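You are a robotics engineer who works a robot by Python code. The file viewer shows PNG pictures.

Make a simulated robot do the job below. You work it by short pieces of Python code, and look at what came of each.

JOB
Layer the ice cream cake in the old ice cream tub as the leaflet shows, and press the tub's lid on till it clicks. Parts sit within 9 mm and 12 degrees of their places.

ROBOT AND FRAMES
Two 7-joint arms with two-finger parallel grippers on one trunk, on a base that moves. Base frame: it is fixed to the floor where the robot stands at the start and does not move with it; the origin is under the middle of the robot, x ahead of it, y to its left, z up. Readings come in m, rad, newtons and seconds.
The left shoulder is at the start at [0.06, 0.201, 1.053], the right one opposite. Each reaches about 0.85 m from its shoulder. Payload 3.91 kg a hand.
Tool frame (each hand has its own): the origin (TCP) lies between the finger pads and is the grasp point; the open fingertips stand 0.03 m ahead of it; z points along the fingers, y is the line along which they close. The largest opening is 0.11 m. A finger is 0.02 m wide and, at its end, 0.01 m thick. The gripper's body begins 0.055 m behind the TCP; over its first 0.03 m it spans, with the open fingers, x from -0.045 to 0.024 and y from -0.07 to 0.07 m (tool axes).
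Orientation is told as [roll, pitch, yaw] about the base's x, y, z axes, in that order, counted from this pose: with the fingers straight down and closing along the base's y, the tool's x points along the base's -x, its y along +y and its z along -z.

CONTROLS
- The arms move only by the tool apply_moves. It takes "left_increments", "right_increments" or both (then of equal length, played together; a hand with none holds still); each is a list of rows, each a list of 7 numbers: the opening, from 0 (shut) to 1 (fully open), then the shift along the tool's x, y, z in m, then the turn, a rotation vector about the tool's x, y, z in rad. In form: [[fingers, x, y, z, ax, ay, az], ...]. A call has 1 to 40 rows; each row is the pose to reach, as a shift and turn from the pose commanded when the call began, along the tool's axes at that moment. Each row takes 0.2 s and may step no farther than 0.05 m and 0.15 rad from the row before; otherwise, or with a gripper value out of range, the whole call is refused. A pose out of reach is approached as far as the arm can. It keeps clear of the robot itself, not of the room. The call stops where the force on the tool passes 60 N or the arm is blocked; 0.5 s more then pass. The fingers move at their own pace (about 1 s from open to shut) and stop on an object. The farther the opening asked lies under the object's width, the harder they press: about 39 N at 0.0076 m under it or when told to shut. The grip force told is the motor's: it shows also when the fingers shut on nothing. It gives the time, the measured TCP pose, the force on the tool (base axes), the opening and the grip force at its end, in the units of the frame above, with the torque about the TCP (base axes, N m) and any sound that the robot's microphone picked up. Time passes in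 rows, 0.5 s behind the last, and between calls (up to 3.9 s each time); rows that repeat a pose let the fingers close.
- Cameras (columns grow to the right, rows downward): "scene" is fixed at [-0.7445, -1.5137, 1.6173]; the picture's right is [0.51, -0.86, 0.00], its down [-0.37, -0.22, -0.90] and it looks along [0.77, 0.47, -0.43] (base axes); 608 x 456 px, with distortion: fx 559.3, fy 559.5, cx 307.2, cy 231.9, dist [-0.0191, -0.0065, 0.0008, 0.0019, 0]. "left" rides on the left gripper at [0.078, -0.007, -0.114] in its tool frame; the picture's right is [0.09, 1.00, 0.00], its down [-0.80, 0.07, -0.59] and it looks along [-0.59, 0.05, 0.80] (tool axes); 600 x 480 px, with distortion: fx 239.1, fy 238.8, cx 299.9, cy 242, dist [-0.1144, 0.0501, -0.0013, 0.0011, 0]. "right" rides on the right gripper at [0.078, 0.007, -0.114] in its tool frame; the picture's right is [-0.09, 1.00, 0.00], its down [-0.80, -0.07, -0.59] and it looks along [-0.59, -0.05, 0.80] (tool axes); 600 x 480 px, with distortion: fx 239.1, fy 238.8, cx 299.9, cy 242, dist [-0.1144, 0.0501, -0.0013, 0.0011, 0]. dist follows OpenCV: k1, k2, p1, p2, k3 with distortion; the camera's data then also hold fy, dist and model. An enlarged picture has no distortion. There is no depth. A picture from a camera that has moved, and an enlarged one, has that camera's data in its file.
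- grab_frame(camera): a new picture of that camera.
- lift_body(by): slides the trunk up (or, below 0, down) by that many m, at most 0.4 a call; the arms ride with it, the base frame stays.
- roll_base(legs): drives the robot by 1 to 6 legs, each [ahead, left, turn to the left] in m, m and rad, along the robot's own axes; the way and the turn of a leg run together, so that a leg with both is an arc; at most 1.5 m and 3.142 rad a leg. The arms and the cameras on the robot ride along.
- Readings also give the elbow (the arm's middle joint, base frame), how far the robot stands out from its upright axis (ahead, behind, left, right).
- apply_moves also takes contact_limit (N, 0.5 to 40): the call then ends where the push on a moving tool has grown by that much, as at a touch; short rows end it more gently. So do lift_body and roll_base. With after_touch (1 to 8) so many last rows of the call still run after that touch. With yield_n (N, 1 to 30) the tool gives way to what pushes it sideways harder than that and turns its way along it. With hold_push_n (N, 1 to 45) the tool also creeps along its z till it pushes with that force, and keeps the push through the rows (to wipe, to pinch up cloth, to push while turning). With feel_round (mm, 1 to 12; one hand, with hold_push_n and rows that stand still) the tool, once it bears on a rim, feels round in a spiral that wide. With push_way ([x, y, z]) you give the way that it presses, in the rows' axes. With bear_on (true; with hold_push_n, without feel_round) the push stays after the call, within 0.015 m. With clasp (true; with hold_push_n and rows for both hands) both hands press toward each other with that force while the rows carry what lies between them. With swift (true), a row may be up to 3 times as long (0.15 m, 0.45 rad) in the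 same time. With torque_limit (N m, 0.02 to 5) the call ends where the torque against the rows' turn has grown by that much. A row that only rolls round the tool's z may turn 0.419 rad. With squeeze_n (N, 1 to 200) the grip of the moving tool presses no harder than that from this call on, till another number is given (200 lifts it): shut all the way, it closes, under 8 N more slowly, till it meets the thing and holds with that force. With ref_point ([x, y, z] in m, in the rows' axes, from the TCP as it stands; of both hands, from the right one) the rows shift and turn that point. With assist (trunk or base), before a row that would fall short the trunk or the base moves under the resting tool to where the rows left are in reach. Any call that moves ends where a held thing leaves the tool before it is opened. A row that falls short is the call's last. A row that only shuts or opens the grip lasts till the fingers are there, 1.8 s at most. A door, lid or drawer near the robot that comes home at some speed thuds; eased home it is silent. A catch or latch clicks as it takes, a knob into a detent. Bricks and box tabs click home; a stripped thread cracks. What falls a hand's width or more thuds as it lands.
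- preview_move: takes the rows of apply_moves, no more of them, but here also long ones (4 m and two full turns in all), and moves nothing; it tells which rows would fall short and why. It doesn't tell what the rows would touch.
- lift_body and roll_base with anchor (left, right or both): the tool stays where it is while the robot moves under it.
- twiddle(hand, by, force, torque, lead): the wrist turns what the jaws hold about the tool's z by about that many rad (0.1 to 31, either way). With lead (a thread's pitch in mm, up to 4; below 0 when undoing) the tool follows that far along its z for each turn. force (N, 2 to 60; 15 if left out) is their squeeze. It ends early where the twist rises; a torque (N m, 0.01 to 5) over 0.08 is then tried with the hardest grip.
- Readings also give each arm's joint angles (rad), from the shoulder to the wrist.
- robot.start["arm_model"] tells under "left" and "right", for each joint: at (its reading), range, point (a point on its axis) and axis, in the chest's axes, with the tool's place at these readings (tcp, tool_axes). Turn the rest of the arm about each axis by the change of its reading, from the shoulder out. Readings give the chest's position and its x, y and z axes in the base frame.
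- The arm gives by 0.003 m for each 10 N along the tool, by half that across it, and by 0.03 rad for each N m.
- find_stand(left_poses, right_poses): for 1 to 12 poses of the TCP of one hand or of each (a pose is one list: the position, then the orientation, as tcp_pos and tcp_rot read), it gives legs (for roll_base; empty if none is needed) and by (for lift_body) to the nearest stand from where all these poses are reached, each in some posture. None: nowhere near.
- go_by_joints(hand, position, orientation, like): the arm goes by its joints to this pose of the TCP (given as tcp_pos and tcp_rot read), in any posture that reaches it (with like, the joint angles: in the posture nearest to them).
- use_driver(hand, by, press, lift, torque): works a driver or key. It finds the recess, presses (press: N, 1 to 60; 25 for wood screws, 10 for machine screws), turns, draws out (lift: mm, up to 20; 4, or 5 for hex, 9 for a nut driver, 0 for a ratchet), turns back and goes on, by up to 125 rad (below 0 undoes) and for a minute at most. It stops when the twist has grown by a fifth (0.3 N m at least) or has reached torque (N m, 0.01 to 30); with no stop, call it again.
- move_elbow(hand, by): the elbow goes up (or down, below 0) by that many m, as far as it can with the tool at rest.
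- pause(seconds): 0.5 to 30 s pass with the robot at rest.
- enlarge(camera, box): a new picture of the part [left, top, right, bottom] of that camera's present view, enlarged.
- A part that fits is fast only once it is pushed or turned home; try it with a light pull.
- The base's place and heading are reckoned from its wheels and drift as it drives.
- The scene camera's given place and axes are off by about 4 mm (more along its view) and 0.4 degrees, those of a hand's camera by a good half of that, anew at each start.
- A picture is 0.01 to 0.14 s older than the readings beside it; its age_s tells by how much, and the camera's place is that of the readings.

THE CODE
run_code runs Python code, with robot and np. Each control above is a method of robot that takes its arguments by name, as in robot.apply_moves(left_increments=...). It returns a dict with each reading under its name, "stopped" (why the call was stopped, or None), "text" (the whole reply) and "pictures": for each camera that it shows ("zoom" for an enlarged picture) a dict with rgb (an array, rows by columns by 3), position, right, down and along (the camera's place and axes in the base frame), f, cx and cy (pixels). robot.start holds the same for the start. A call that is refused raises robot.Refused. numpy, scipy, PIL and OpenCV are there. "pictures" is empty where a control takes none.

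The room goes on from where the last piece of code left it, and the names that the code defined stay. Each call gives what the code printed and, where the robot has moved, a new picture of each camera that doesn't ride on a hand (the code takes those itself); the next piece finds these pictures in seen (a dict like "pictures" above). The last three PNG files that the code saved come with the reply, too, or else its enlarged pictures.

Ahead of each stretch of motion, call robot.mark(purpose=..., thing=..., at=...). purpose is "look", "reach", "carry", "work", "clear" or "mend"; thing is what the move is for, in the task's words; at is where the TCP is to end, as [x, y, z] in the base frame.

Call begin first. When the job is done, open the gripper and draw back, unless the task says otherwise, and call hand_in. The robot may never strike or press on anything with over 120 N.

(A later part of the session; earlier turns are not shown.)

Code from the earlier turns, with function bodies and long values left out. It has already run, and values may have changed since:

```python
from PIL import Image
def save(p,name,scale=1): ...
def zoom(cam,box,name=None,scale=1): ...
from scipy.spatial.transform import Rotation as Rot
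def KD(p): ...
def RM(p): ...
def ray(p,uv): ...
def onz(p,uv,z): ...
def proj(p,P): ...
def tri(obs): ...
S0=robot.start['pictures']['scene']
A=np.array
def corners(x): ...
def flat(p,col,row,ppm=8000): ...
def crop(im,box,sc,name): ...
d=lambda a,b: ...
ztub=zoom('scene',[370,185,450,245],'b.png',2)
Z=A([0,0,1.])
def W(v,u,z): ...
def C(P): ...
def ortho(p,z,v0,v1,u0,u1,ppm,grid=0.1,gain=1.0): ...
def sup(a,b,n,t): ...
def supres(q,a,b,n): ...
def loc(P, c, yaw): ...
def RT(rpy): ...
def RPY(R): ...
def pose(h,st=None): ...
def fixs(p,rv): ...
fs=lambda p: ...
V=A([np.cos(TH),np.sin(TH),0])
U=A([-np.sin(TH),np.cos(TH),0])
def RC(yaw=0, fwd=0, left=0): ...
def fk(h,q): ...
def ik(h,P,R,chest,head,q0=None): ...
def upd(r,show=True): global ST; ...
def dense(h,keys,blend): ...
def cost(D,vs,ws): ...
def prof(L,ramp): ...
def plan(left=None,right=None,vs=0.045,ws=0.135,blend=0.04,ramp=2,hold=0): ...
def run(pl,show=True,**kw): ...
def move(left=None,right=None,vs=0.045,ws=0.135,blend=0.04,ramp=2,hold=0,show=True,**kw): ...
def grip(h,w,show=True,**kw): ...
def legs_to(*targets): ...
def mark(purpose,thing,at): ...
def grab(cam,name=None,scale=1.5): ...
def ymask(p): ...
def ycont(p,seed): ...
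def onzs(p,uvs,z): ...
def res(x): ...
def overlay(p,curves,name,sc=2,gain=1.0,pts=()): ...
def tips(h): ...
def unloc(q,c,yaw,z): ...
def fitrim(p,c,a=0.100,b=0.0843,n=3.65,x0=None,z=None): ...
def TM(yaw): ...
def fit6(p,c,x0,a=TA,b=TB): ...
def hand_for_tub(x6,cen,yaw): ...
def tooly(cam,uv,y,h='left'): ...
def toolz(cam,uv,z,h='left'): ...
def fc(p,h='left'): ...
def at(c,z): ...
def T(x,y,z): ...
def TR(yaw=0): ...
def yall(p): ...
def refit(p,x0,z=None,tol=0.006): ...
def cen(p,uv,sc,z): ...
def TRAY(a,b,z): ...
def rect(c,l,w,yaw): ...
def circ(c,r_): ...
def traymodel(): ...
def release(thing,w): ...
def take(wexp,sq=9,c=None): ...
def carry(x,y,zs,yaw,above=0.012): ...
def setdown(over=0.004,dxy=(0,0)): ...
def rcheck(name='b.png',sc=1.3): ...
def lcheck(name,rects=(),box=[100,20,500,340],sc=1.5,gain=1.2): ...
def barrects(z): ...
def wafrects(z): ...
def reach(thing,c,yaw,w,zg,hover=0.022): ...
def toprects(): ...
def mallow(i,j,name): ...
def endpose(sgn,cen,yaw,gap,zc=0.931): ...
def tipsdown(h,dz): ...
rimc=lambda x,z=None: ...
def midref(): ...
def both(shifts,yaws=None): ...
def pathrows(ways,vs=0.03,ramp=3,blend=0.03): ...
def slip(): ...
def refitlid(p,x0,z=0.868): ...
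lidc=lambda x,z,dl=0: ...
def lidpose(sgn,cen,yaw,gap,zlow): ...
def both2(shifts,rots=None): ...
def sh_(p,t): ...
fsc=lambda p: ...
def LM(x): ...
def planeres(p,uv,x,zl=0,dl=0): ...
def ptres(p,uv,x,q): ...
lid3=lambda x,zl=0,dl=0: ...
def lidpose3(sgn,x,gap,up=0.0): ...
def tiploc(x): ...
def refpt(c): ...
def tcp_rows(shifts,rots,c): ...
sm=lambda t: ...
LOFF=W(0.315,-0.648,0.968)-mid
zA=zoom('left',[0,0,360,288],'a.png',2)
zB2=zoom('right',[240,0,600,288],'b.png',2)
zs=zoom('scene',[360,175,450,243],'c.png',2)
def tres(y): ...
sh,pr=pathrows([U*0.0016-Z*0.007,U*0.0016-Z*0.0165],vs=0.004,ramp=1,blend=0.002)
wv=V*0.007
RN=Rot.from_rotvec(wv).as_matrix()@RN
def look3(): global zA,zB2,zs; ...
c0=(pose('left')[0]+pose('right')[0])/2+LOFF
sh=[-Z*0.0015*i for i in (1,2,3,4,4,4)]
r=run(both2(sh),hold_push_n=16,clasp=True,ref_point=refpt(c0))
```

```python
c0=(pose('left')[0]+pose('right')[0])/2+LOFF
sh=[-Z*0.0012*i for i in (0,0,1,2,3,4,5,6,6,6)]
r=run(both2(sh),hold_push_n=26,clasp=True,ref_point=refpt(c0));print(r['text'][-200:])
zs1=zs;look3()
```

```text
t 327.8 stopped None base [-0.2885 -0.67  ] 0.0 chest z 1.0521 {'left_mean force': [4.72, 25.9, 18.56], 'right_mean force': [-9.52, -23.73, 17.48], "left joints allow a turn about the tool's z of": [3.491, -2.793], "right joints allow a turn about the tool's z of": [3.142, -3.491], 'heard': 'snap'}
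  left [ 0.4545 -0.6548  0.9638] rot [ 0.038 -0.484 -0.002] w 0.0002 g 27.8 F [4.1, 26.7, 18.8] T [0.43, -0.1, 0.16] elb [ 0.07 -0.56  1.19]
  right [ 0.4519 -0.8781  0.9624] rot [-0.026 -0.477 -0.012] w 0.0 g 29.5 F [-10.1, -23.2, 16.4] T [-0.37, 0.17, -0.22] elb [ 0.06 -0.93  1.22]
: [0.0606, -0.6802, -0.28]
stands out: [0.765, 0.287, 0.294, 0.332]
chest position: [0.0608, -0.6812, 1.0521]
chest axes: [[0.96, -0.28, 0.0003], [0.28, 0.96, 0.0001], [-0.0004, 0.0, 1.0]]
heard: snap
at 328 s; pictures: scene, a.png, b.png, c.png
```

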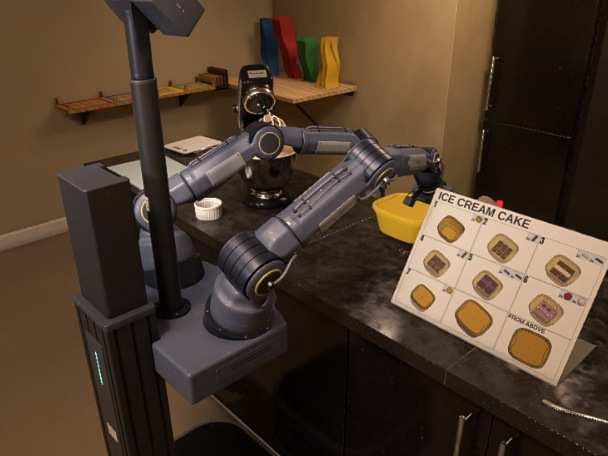

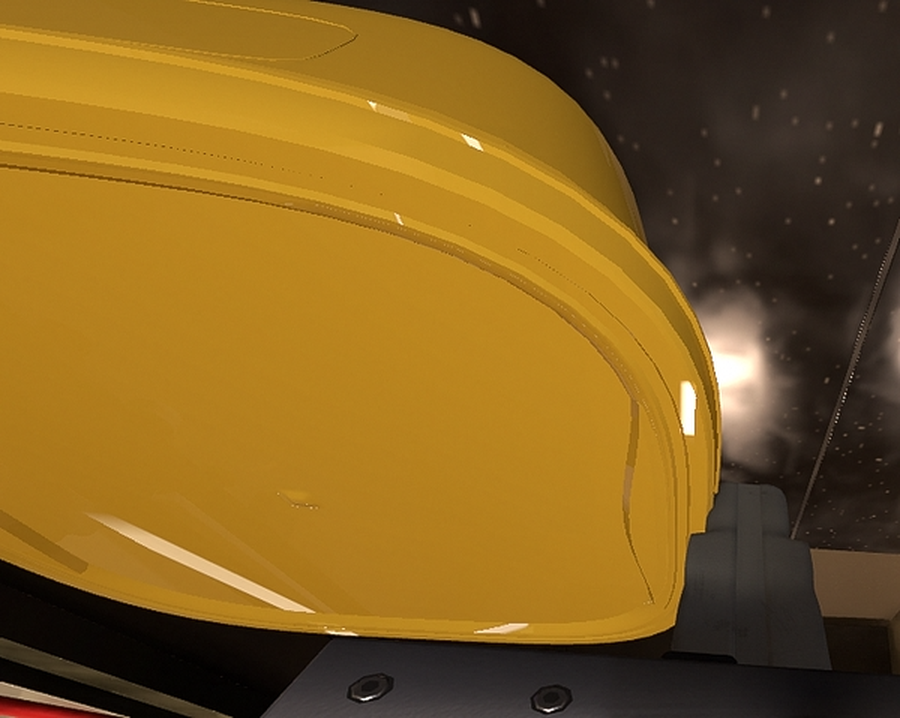

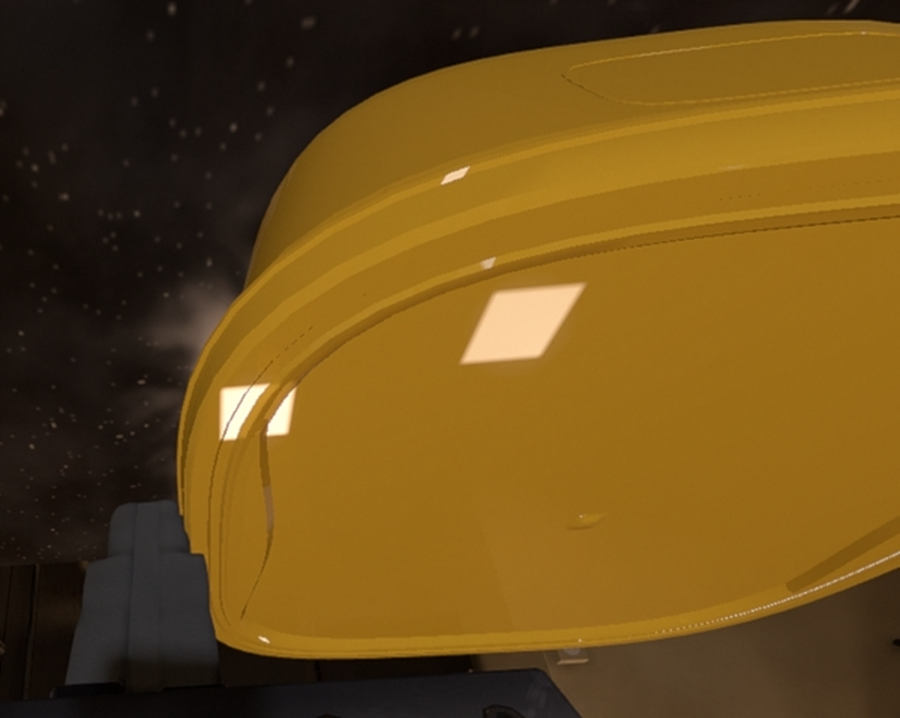

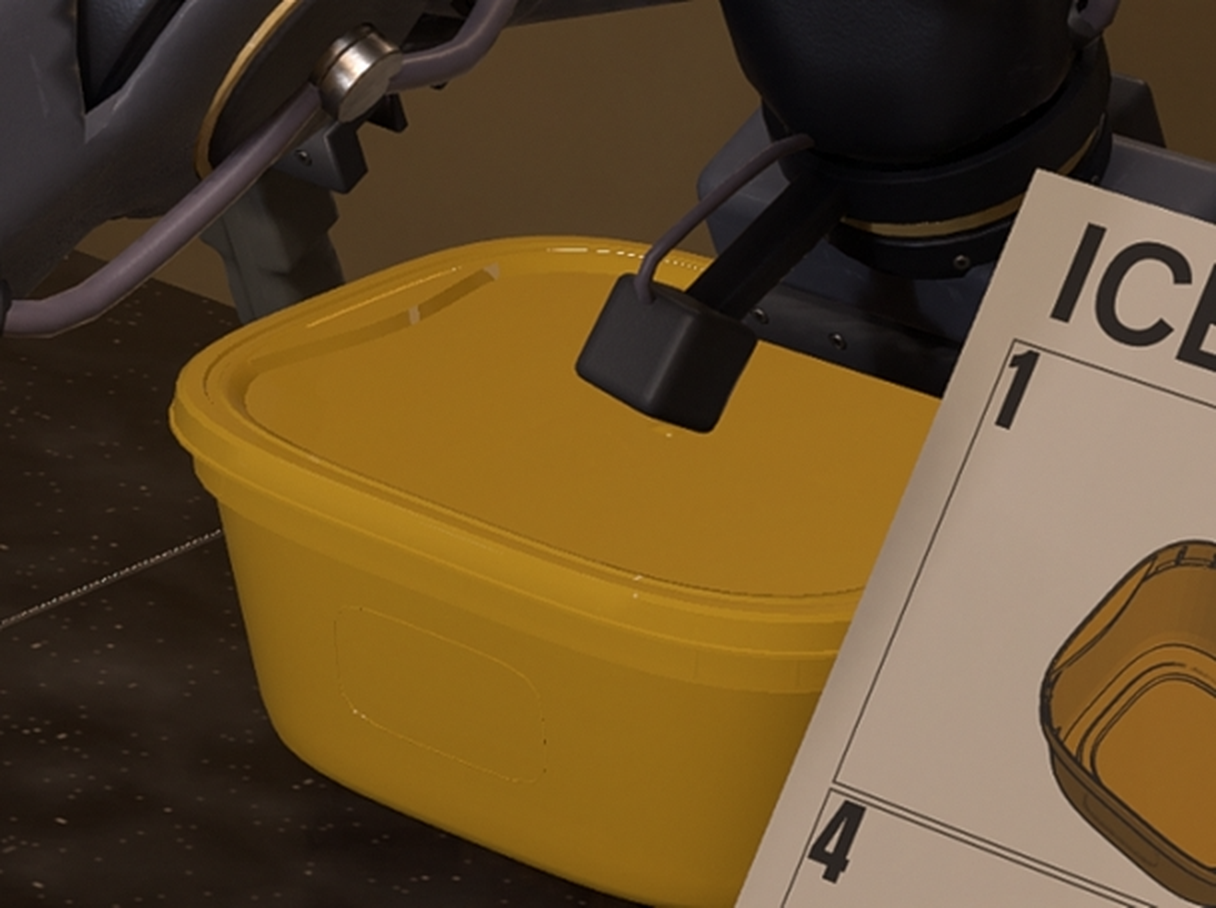

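```python
c0=(pose('left')[0]+pose('right')[0])/2+LOFF
mark('work',"tub's lid",pose('left')[0]+Z*0.002)
sh=[Z*0.002*i for i in (1,2,3,4,5,6,6.6,7.2,7.2,7.2,7.2)]
r=run(both2(sh),hold_push_n=18,clasp=True,ref_point=refpt(c0))
zs2_=zs;look3()
```

```text
t 330.2 stopped None base [-0.2885 -0.67  ] 0.0 chest z 1.0514 {'left_mean force': [5.03, 17.54, -2.1], 'right_mean force': [-5.14, -17.47, -1.88], "left joints allow a turn about the tool's z of": [3.491, -2.793], "right joints allow a turn about the tool's z of": [2.967, -3.316]}
  left [ 0.4535 -0.6539  0.9649] rot [ 0.038 -0.47  -0.007] w 0.0002 g 27.6 F [5.1, 16.9, -2.9] T [0.39, -0.12, 0.17] elb [ 0.07 -0.56  1.2 ]
  right [ 0.4527 -0.8773  0.9657] rot [-0.021 -0.465 -0.01 ] w 0.0 g 29.9 F [-4.4, -17.0, -2.2] T [-0.34, 0.17, -0.17] elb [ 0.06 -0.93  1.22]
at 330 s; pictures: scene, a.png, b.png, c.png
```

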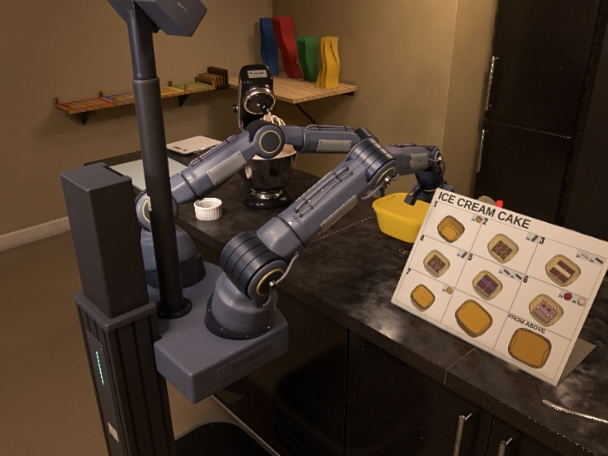

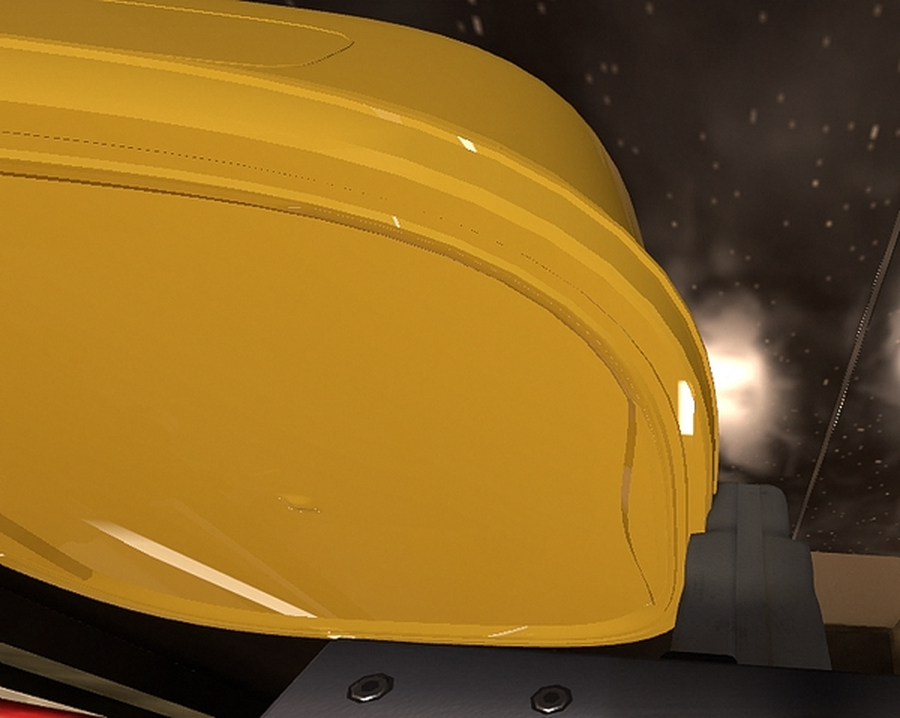

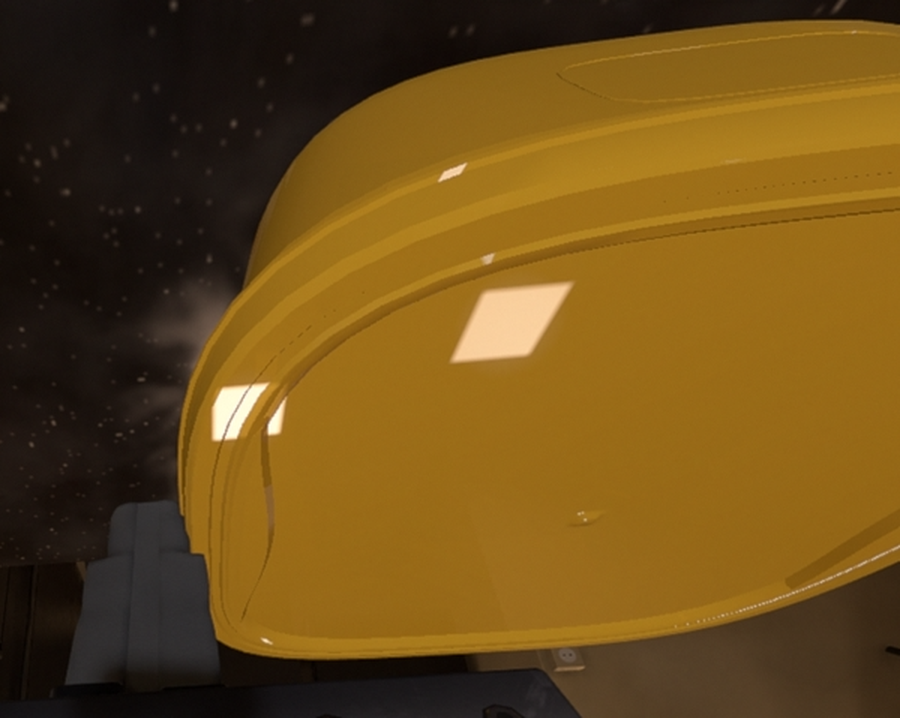

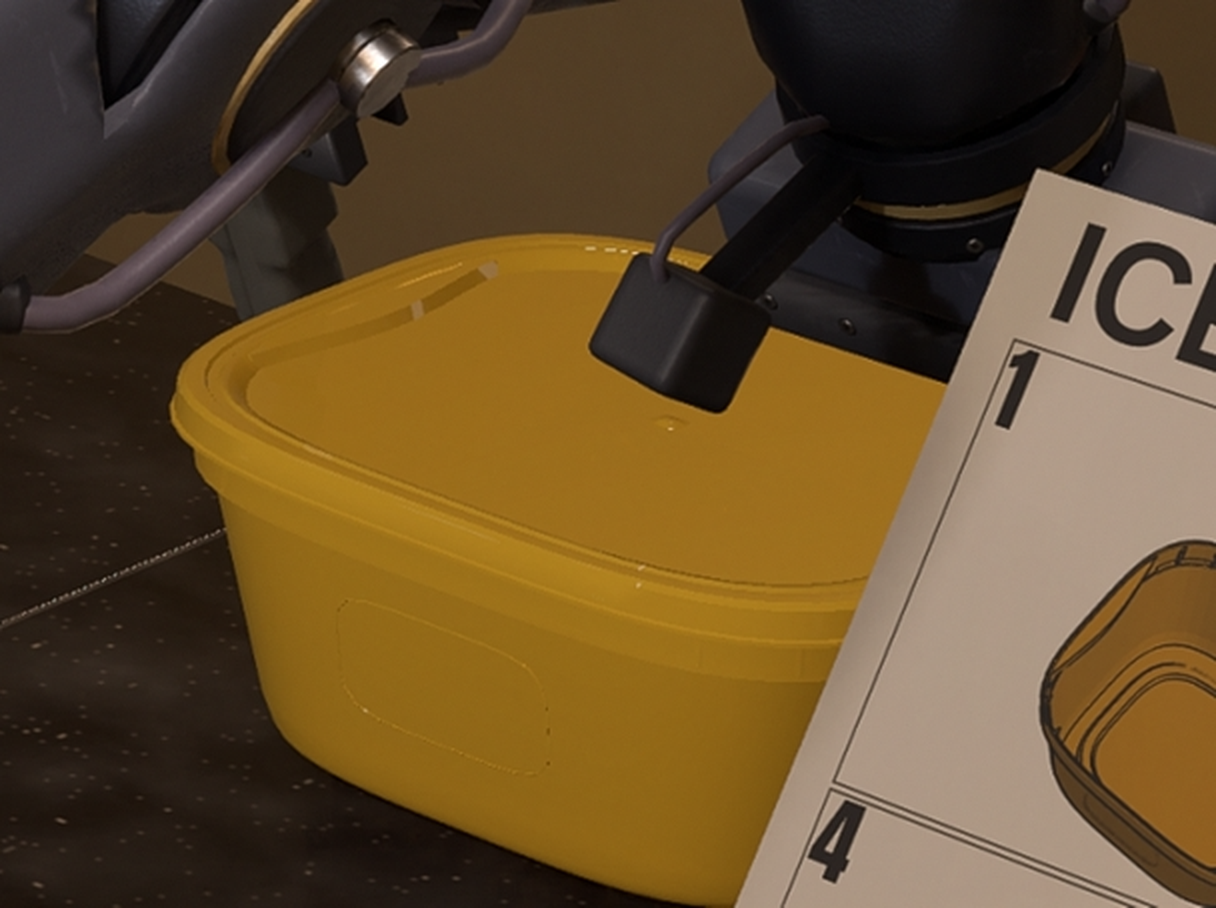

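```python
c0=(pose('left')[0]+pose('right')[0])/2+LOFF
sh=[-Z*0.001*i for i in (1,2,3,4.2,4.2,4.2)]
r=run(both2(sh),hold_push_n=9,clasp=True,ref_point=refpt(c0))
assert r['left_mean force'][2]+r['right_mean force'][2]>-1.0
mark('clear',"tub's lid",W(0.22,-0.58,1.08))
r=run({'left_increments':[[0,*(RN.T@(U*s_)),0,0,0] for s_ in (0.004,0.008,0.013)],'right_increments':[[0,*(RN.T@(-U*s_)),0,0,0] for s_ in (0.004,0.008,0.013)]})
zoom('left',[200,120,400,280],'a.png',1.1);zoom('right',[200,120,400,280],'b.png',1.1);
```

```text
t 331.7 stopped None base [-0.2885 -0.67  ] 0.0 chest z 1.0527 {'left_mean force': [1.48, 7.78, 2.21], 'right_mean force': [-3.63, -8.21, 1.31], "left joints allow a turn about the tool's z of": [3.491, -2.793], "right joints allow a turn about the tool's z of": [3.142, -3.316]}
  left [ 0.4543 -0.6529  0.9638] rot [ 0.02  -0.476 -0.004] w 0.0002 g 28.2 F [1.8, 9.5, 2.0] T [0.17, -0.07, 0.05] elb [ 0.07 -0.55  1.2 ]
  right [ 0.4519 -0.8799  0.9625] rot [-0.007 -0.47  -0.008] w 0.0 g 30.2 F [-3.8, -9.3, 1.2] T [-0.18, 0.0, -0.07] elb [ 0.06 -0.94  1.22]
t 333.5 stopped None base [-0.2884 -0.67  ] 0.0 chest z 1.0526 {"left joints allow a turn about the tool's z of": [3.491, -2.793], "right joints allow a turn about the tool's z of": [3.142, -3.316]}
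  left [ 0.4527 -0.6444  0.9618] rot [ 0.01  -0.473 -0.004] w 0.0002 g 27.6 F [0.4, 0.3, 0.0] T [0.04, -0.05, 0.03] elb [ 0.07 -0.55  1.21]
  right [ 0.4533 -0.8863  0.9619] rot [ 0.004 -0.467 -0.006] w 0.0 g 30.4 F [0.5, -0.7, -0.3] T [-0.01, 0.0, 0.01] elb [ 0.06 -0.94  1.22]
at 333 s; pictures: scene, a.png, b.png
```

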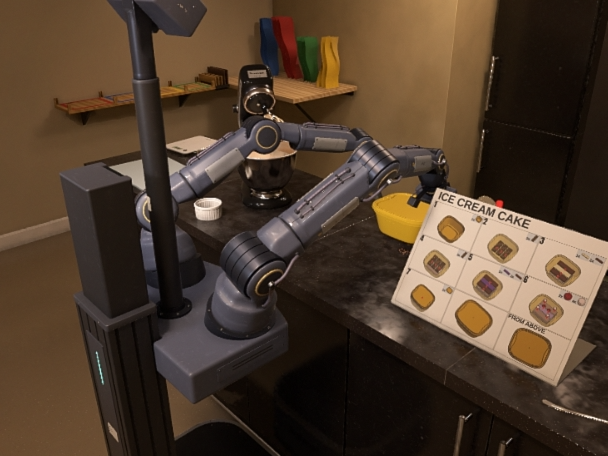

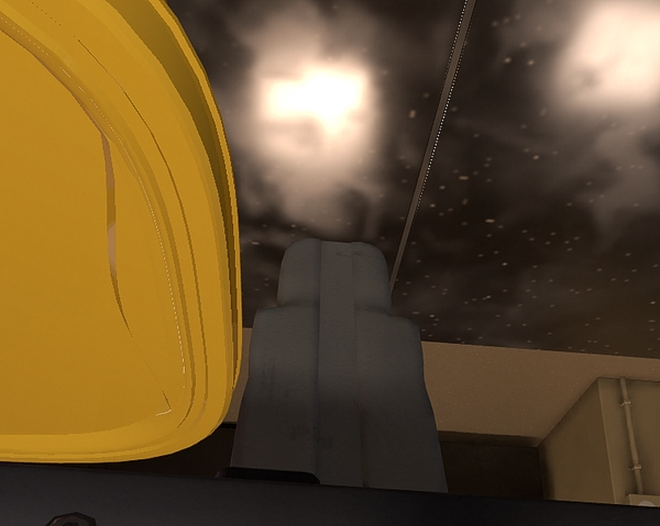

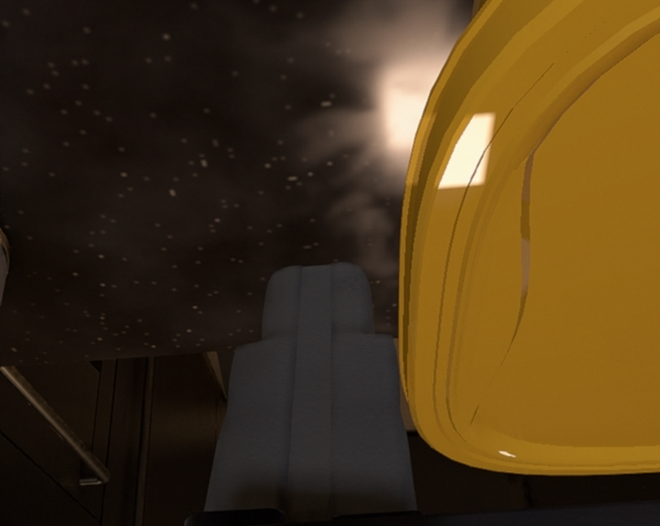

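```python
pl_,_=pose('left');pr_,_=pose('right')
r=move(left=[(pl_+Z*0.07-V*0.015,None,0),(W(0.22,-0.57,1.08),RC(0,0.4),0.11)],right=[(pr_+Z*0.07-V*0.015,None,0),(W(0.22,-0.81,1.08),RC(0,0.4),0.11)],blend=0.025,vs=0.035)
zE=zoom('left',[110,170,350,330],'a.png',1.6);zs=zoom('scene',[370,185,450,245],'b.png',1.5)
S1=grab('scene')
Image.fromarray(np.hstack([S0['rgb'],S1['rgb']]).astype(np.uint8)).resize((1824,684),Image.LANCZOS).save('c.png')
print('tub shift',C(onz(fs(ztub),A([345,535])/2,0.915)),C(onz(fs(zs2_),A([348,606])/2,0.915)))
```

```text
t 336.6 stopped None base [-0.2885 -0.67  ] 0.0 chest z 1.0522 {"left joints allow a turn about the tool's z of": [3.84, -3.491], "right joints allow a turn about the tool's z of": [2.443, -3.84]}
  left [ 0.2193 -0.5684  1.0809] rot [-0.002 -0.406 -0.003] w 0.11 g 0.0 F [0.7, 0.7, -0.5] T [0.03, 0.01, 0.01] elb [-0.13 -0.44  1.37]
  right [ 0.2193 -0.8103  1.0808] rot [ 0.003 -0.404 -0.001] w 0.1099 g 0.1 F [0.0, -0.3, -0.4] T [-0.01, 0.02, 0.0] elb [-0.12 -0.96  1.36]
tub shift [ 0.4033 -0.739   0.915 ] [ 0.3875 -0.7245  0.915 ]
at 337 s; pictures: scene, a.png, b.png, c.png
```

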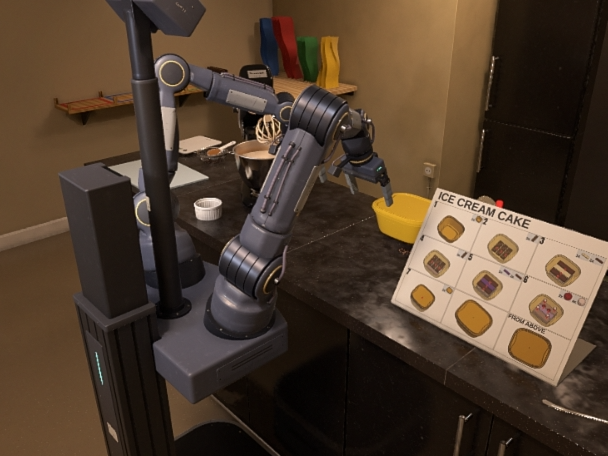

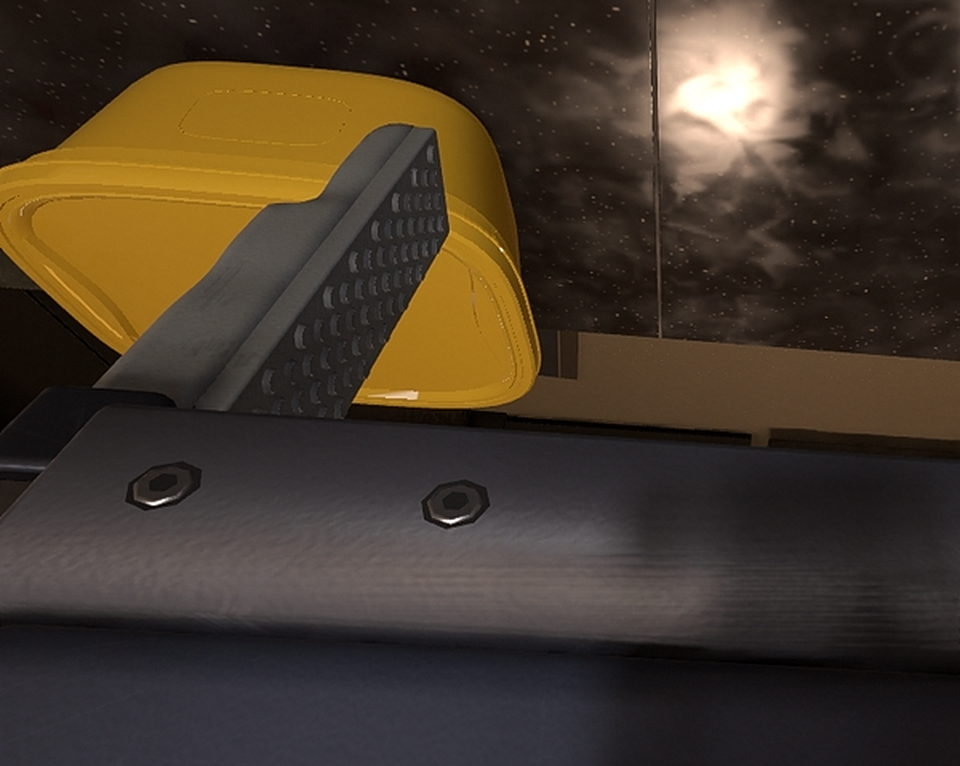

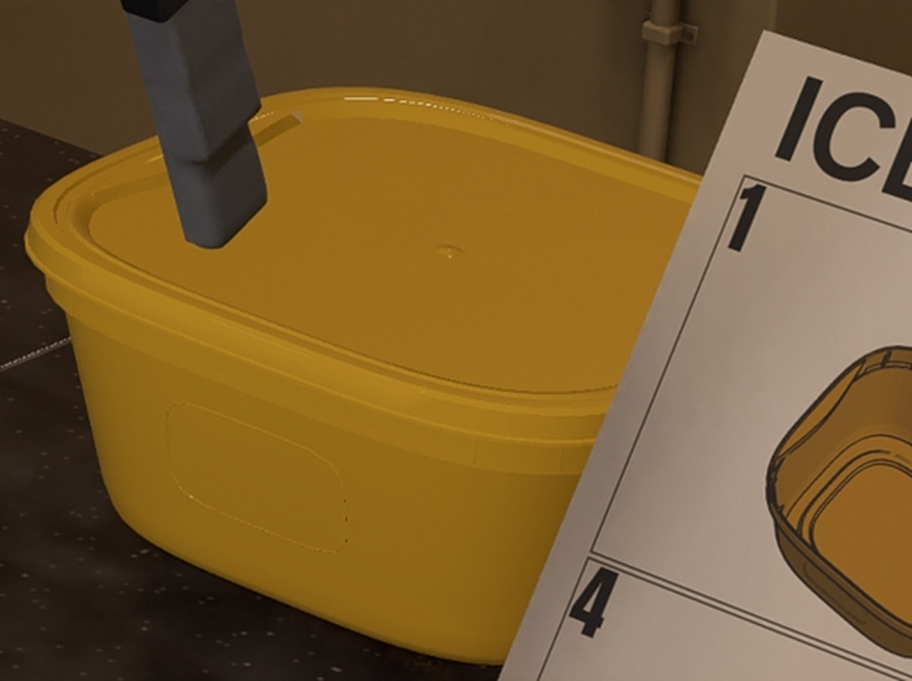

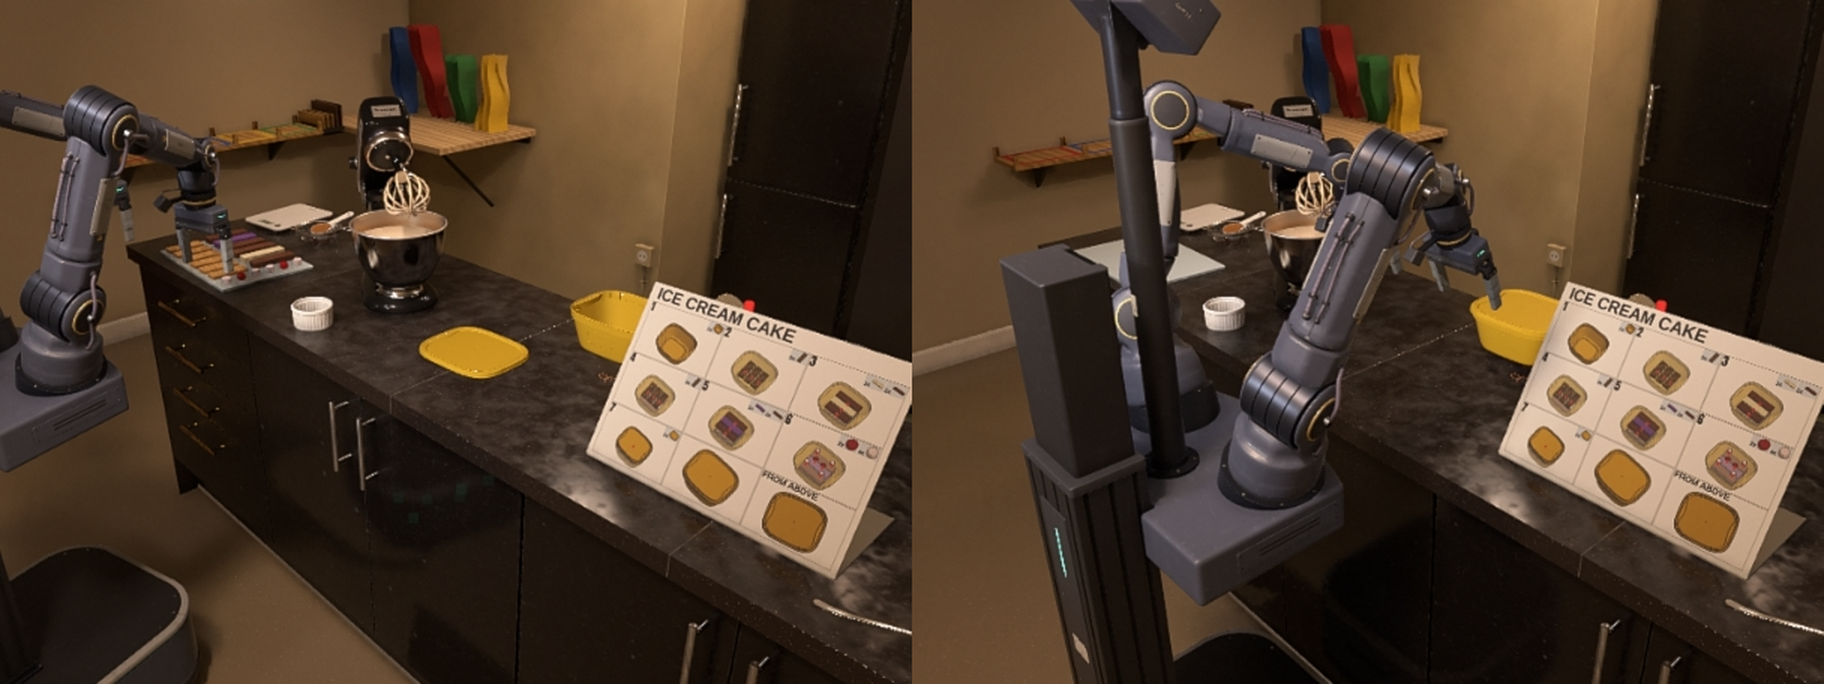

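Request:
hand_in()

```text
Handed in.
```

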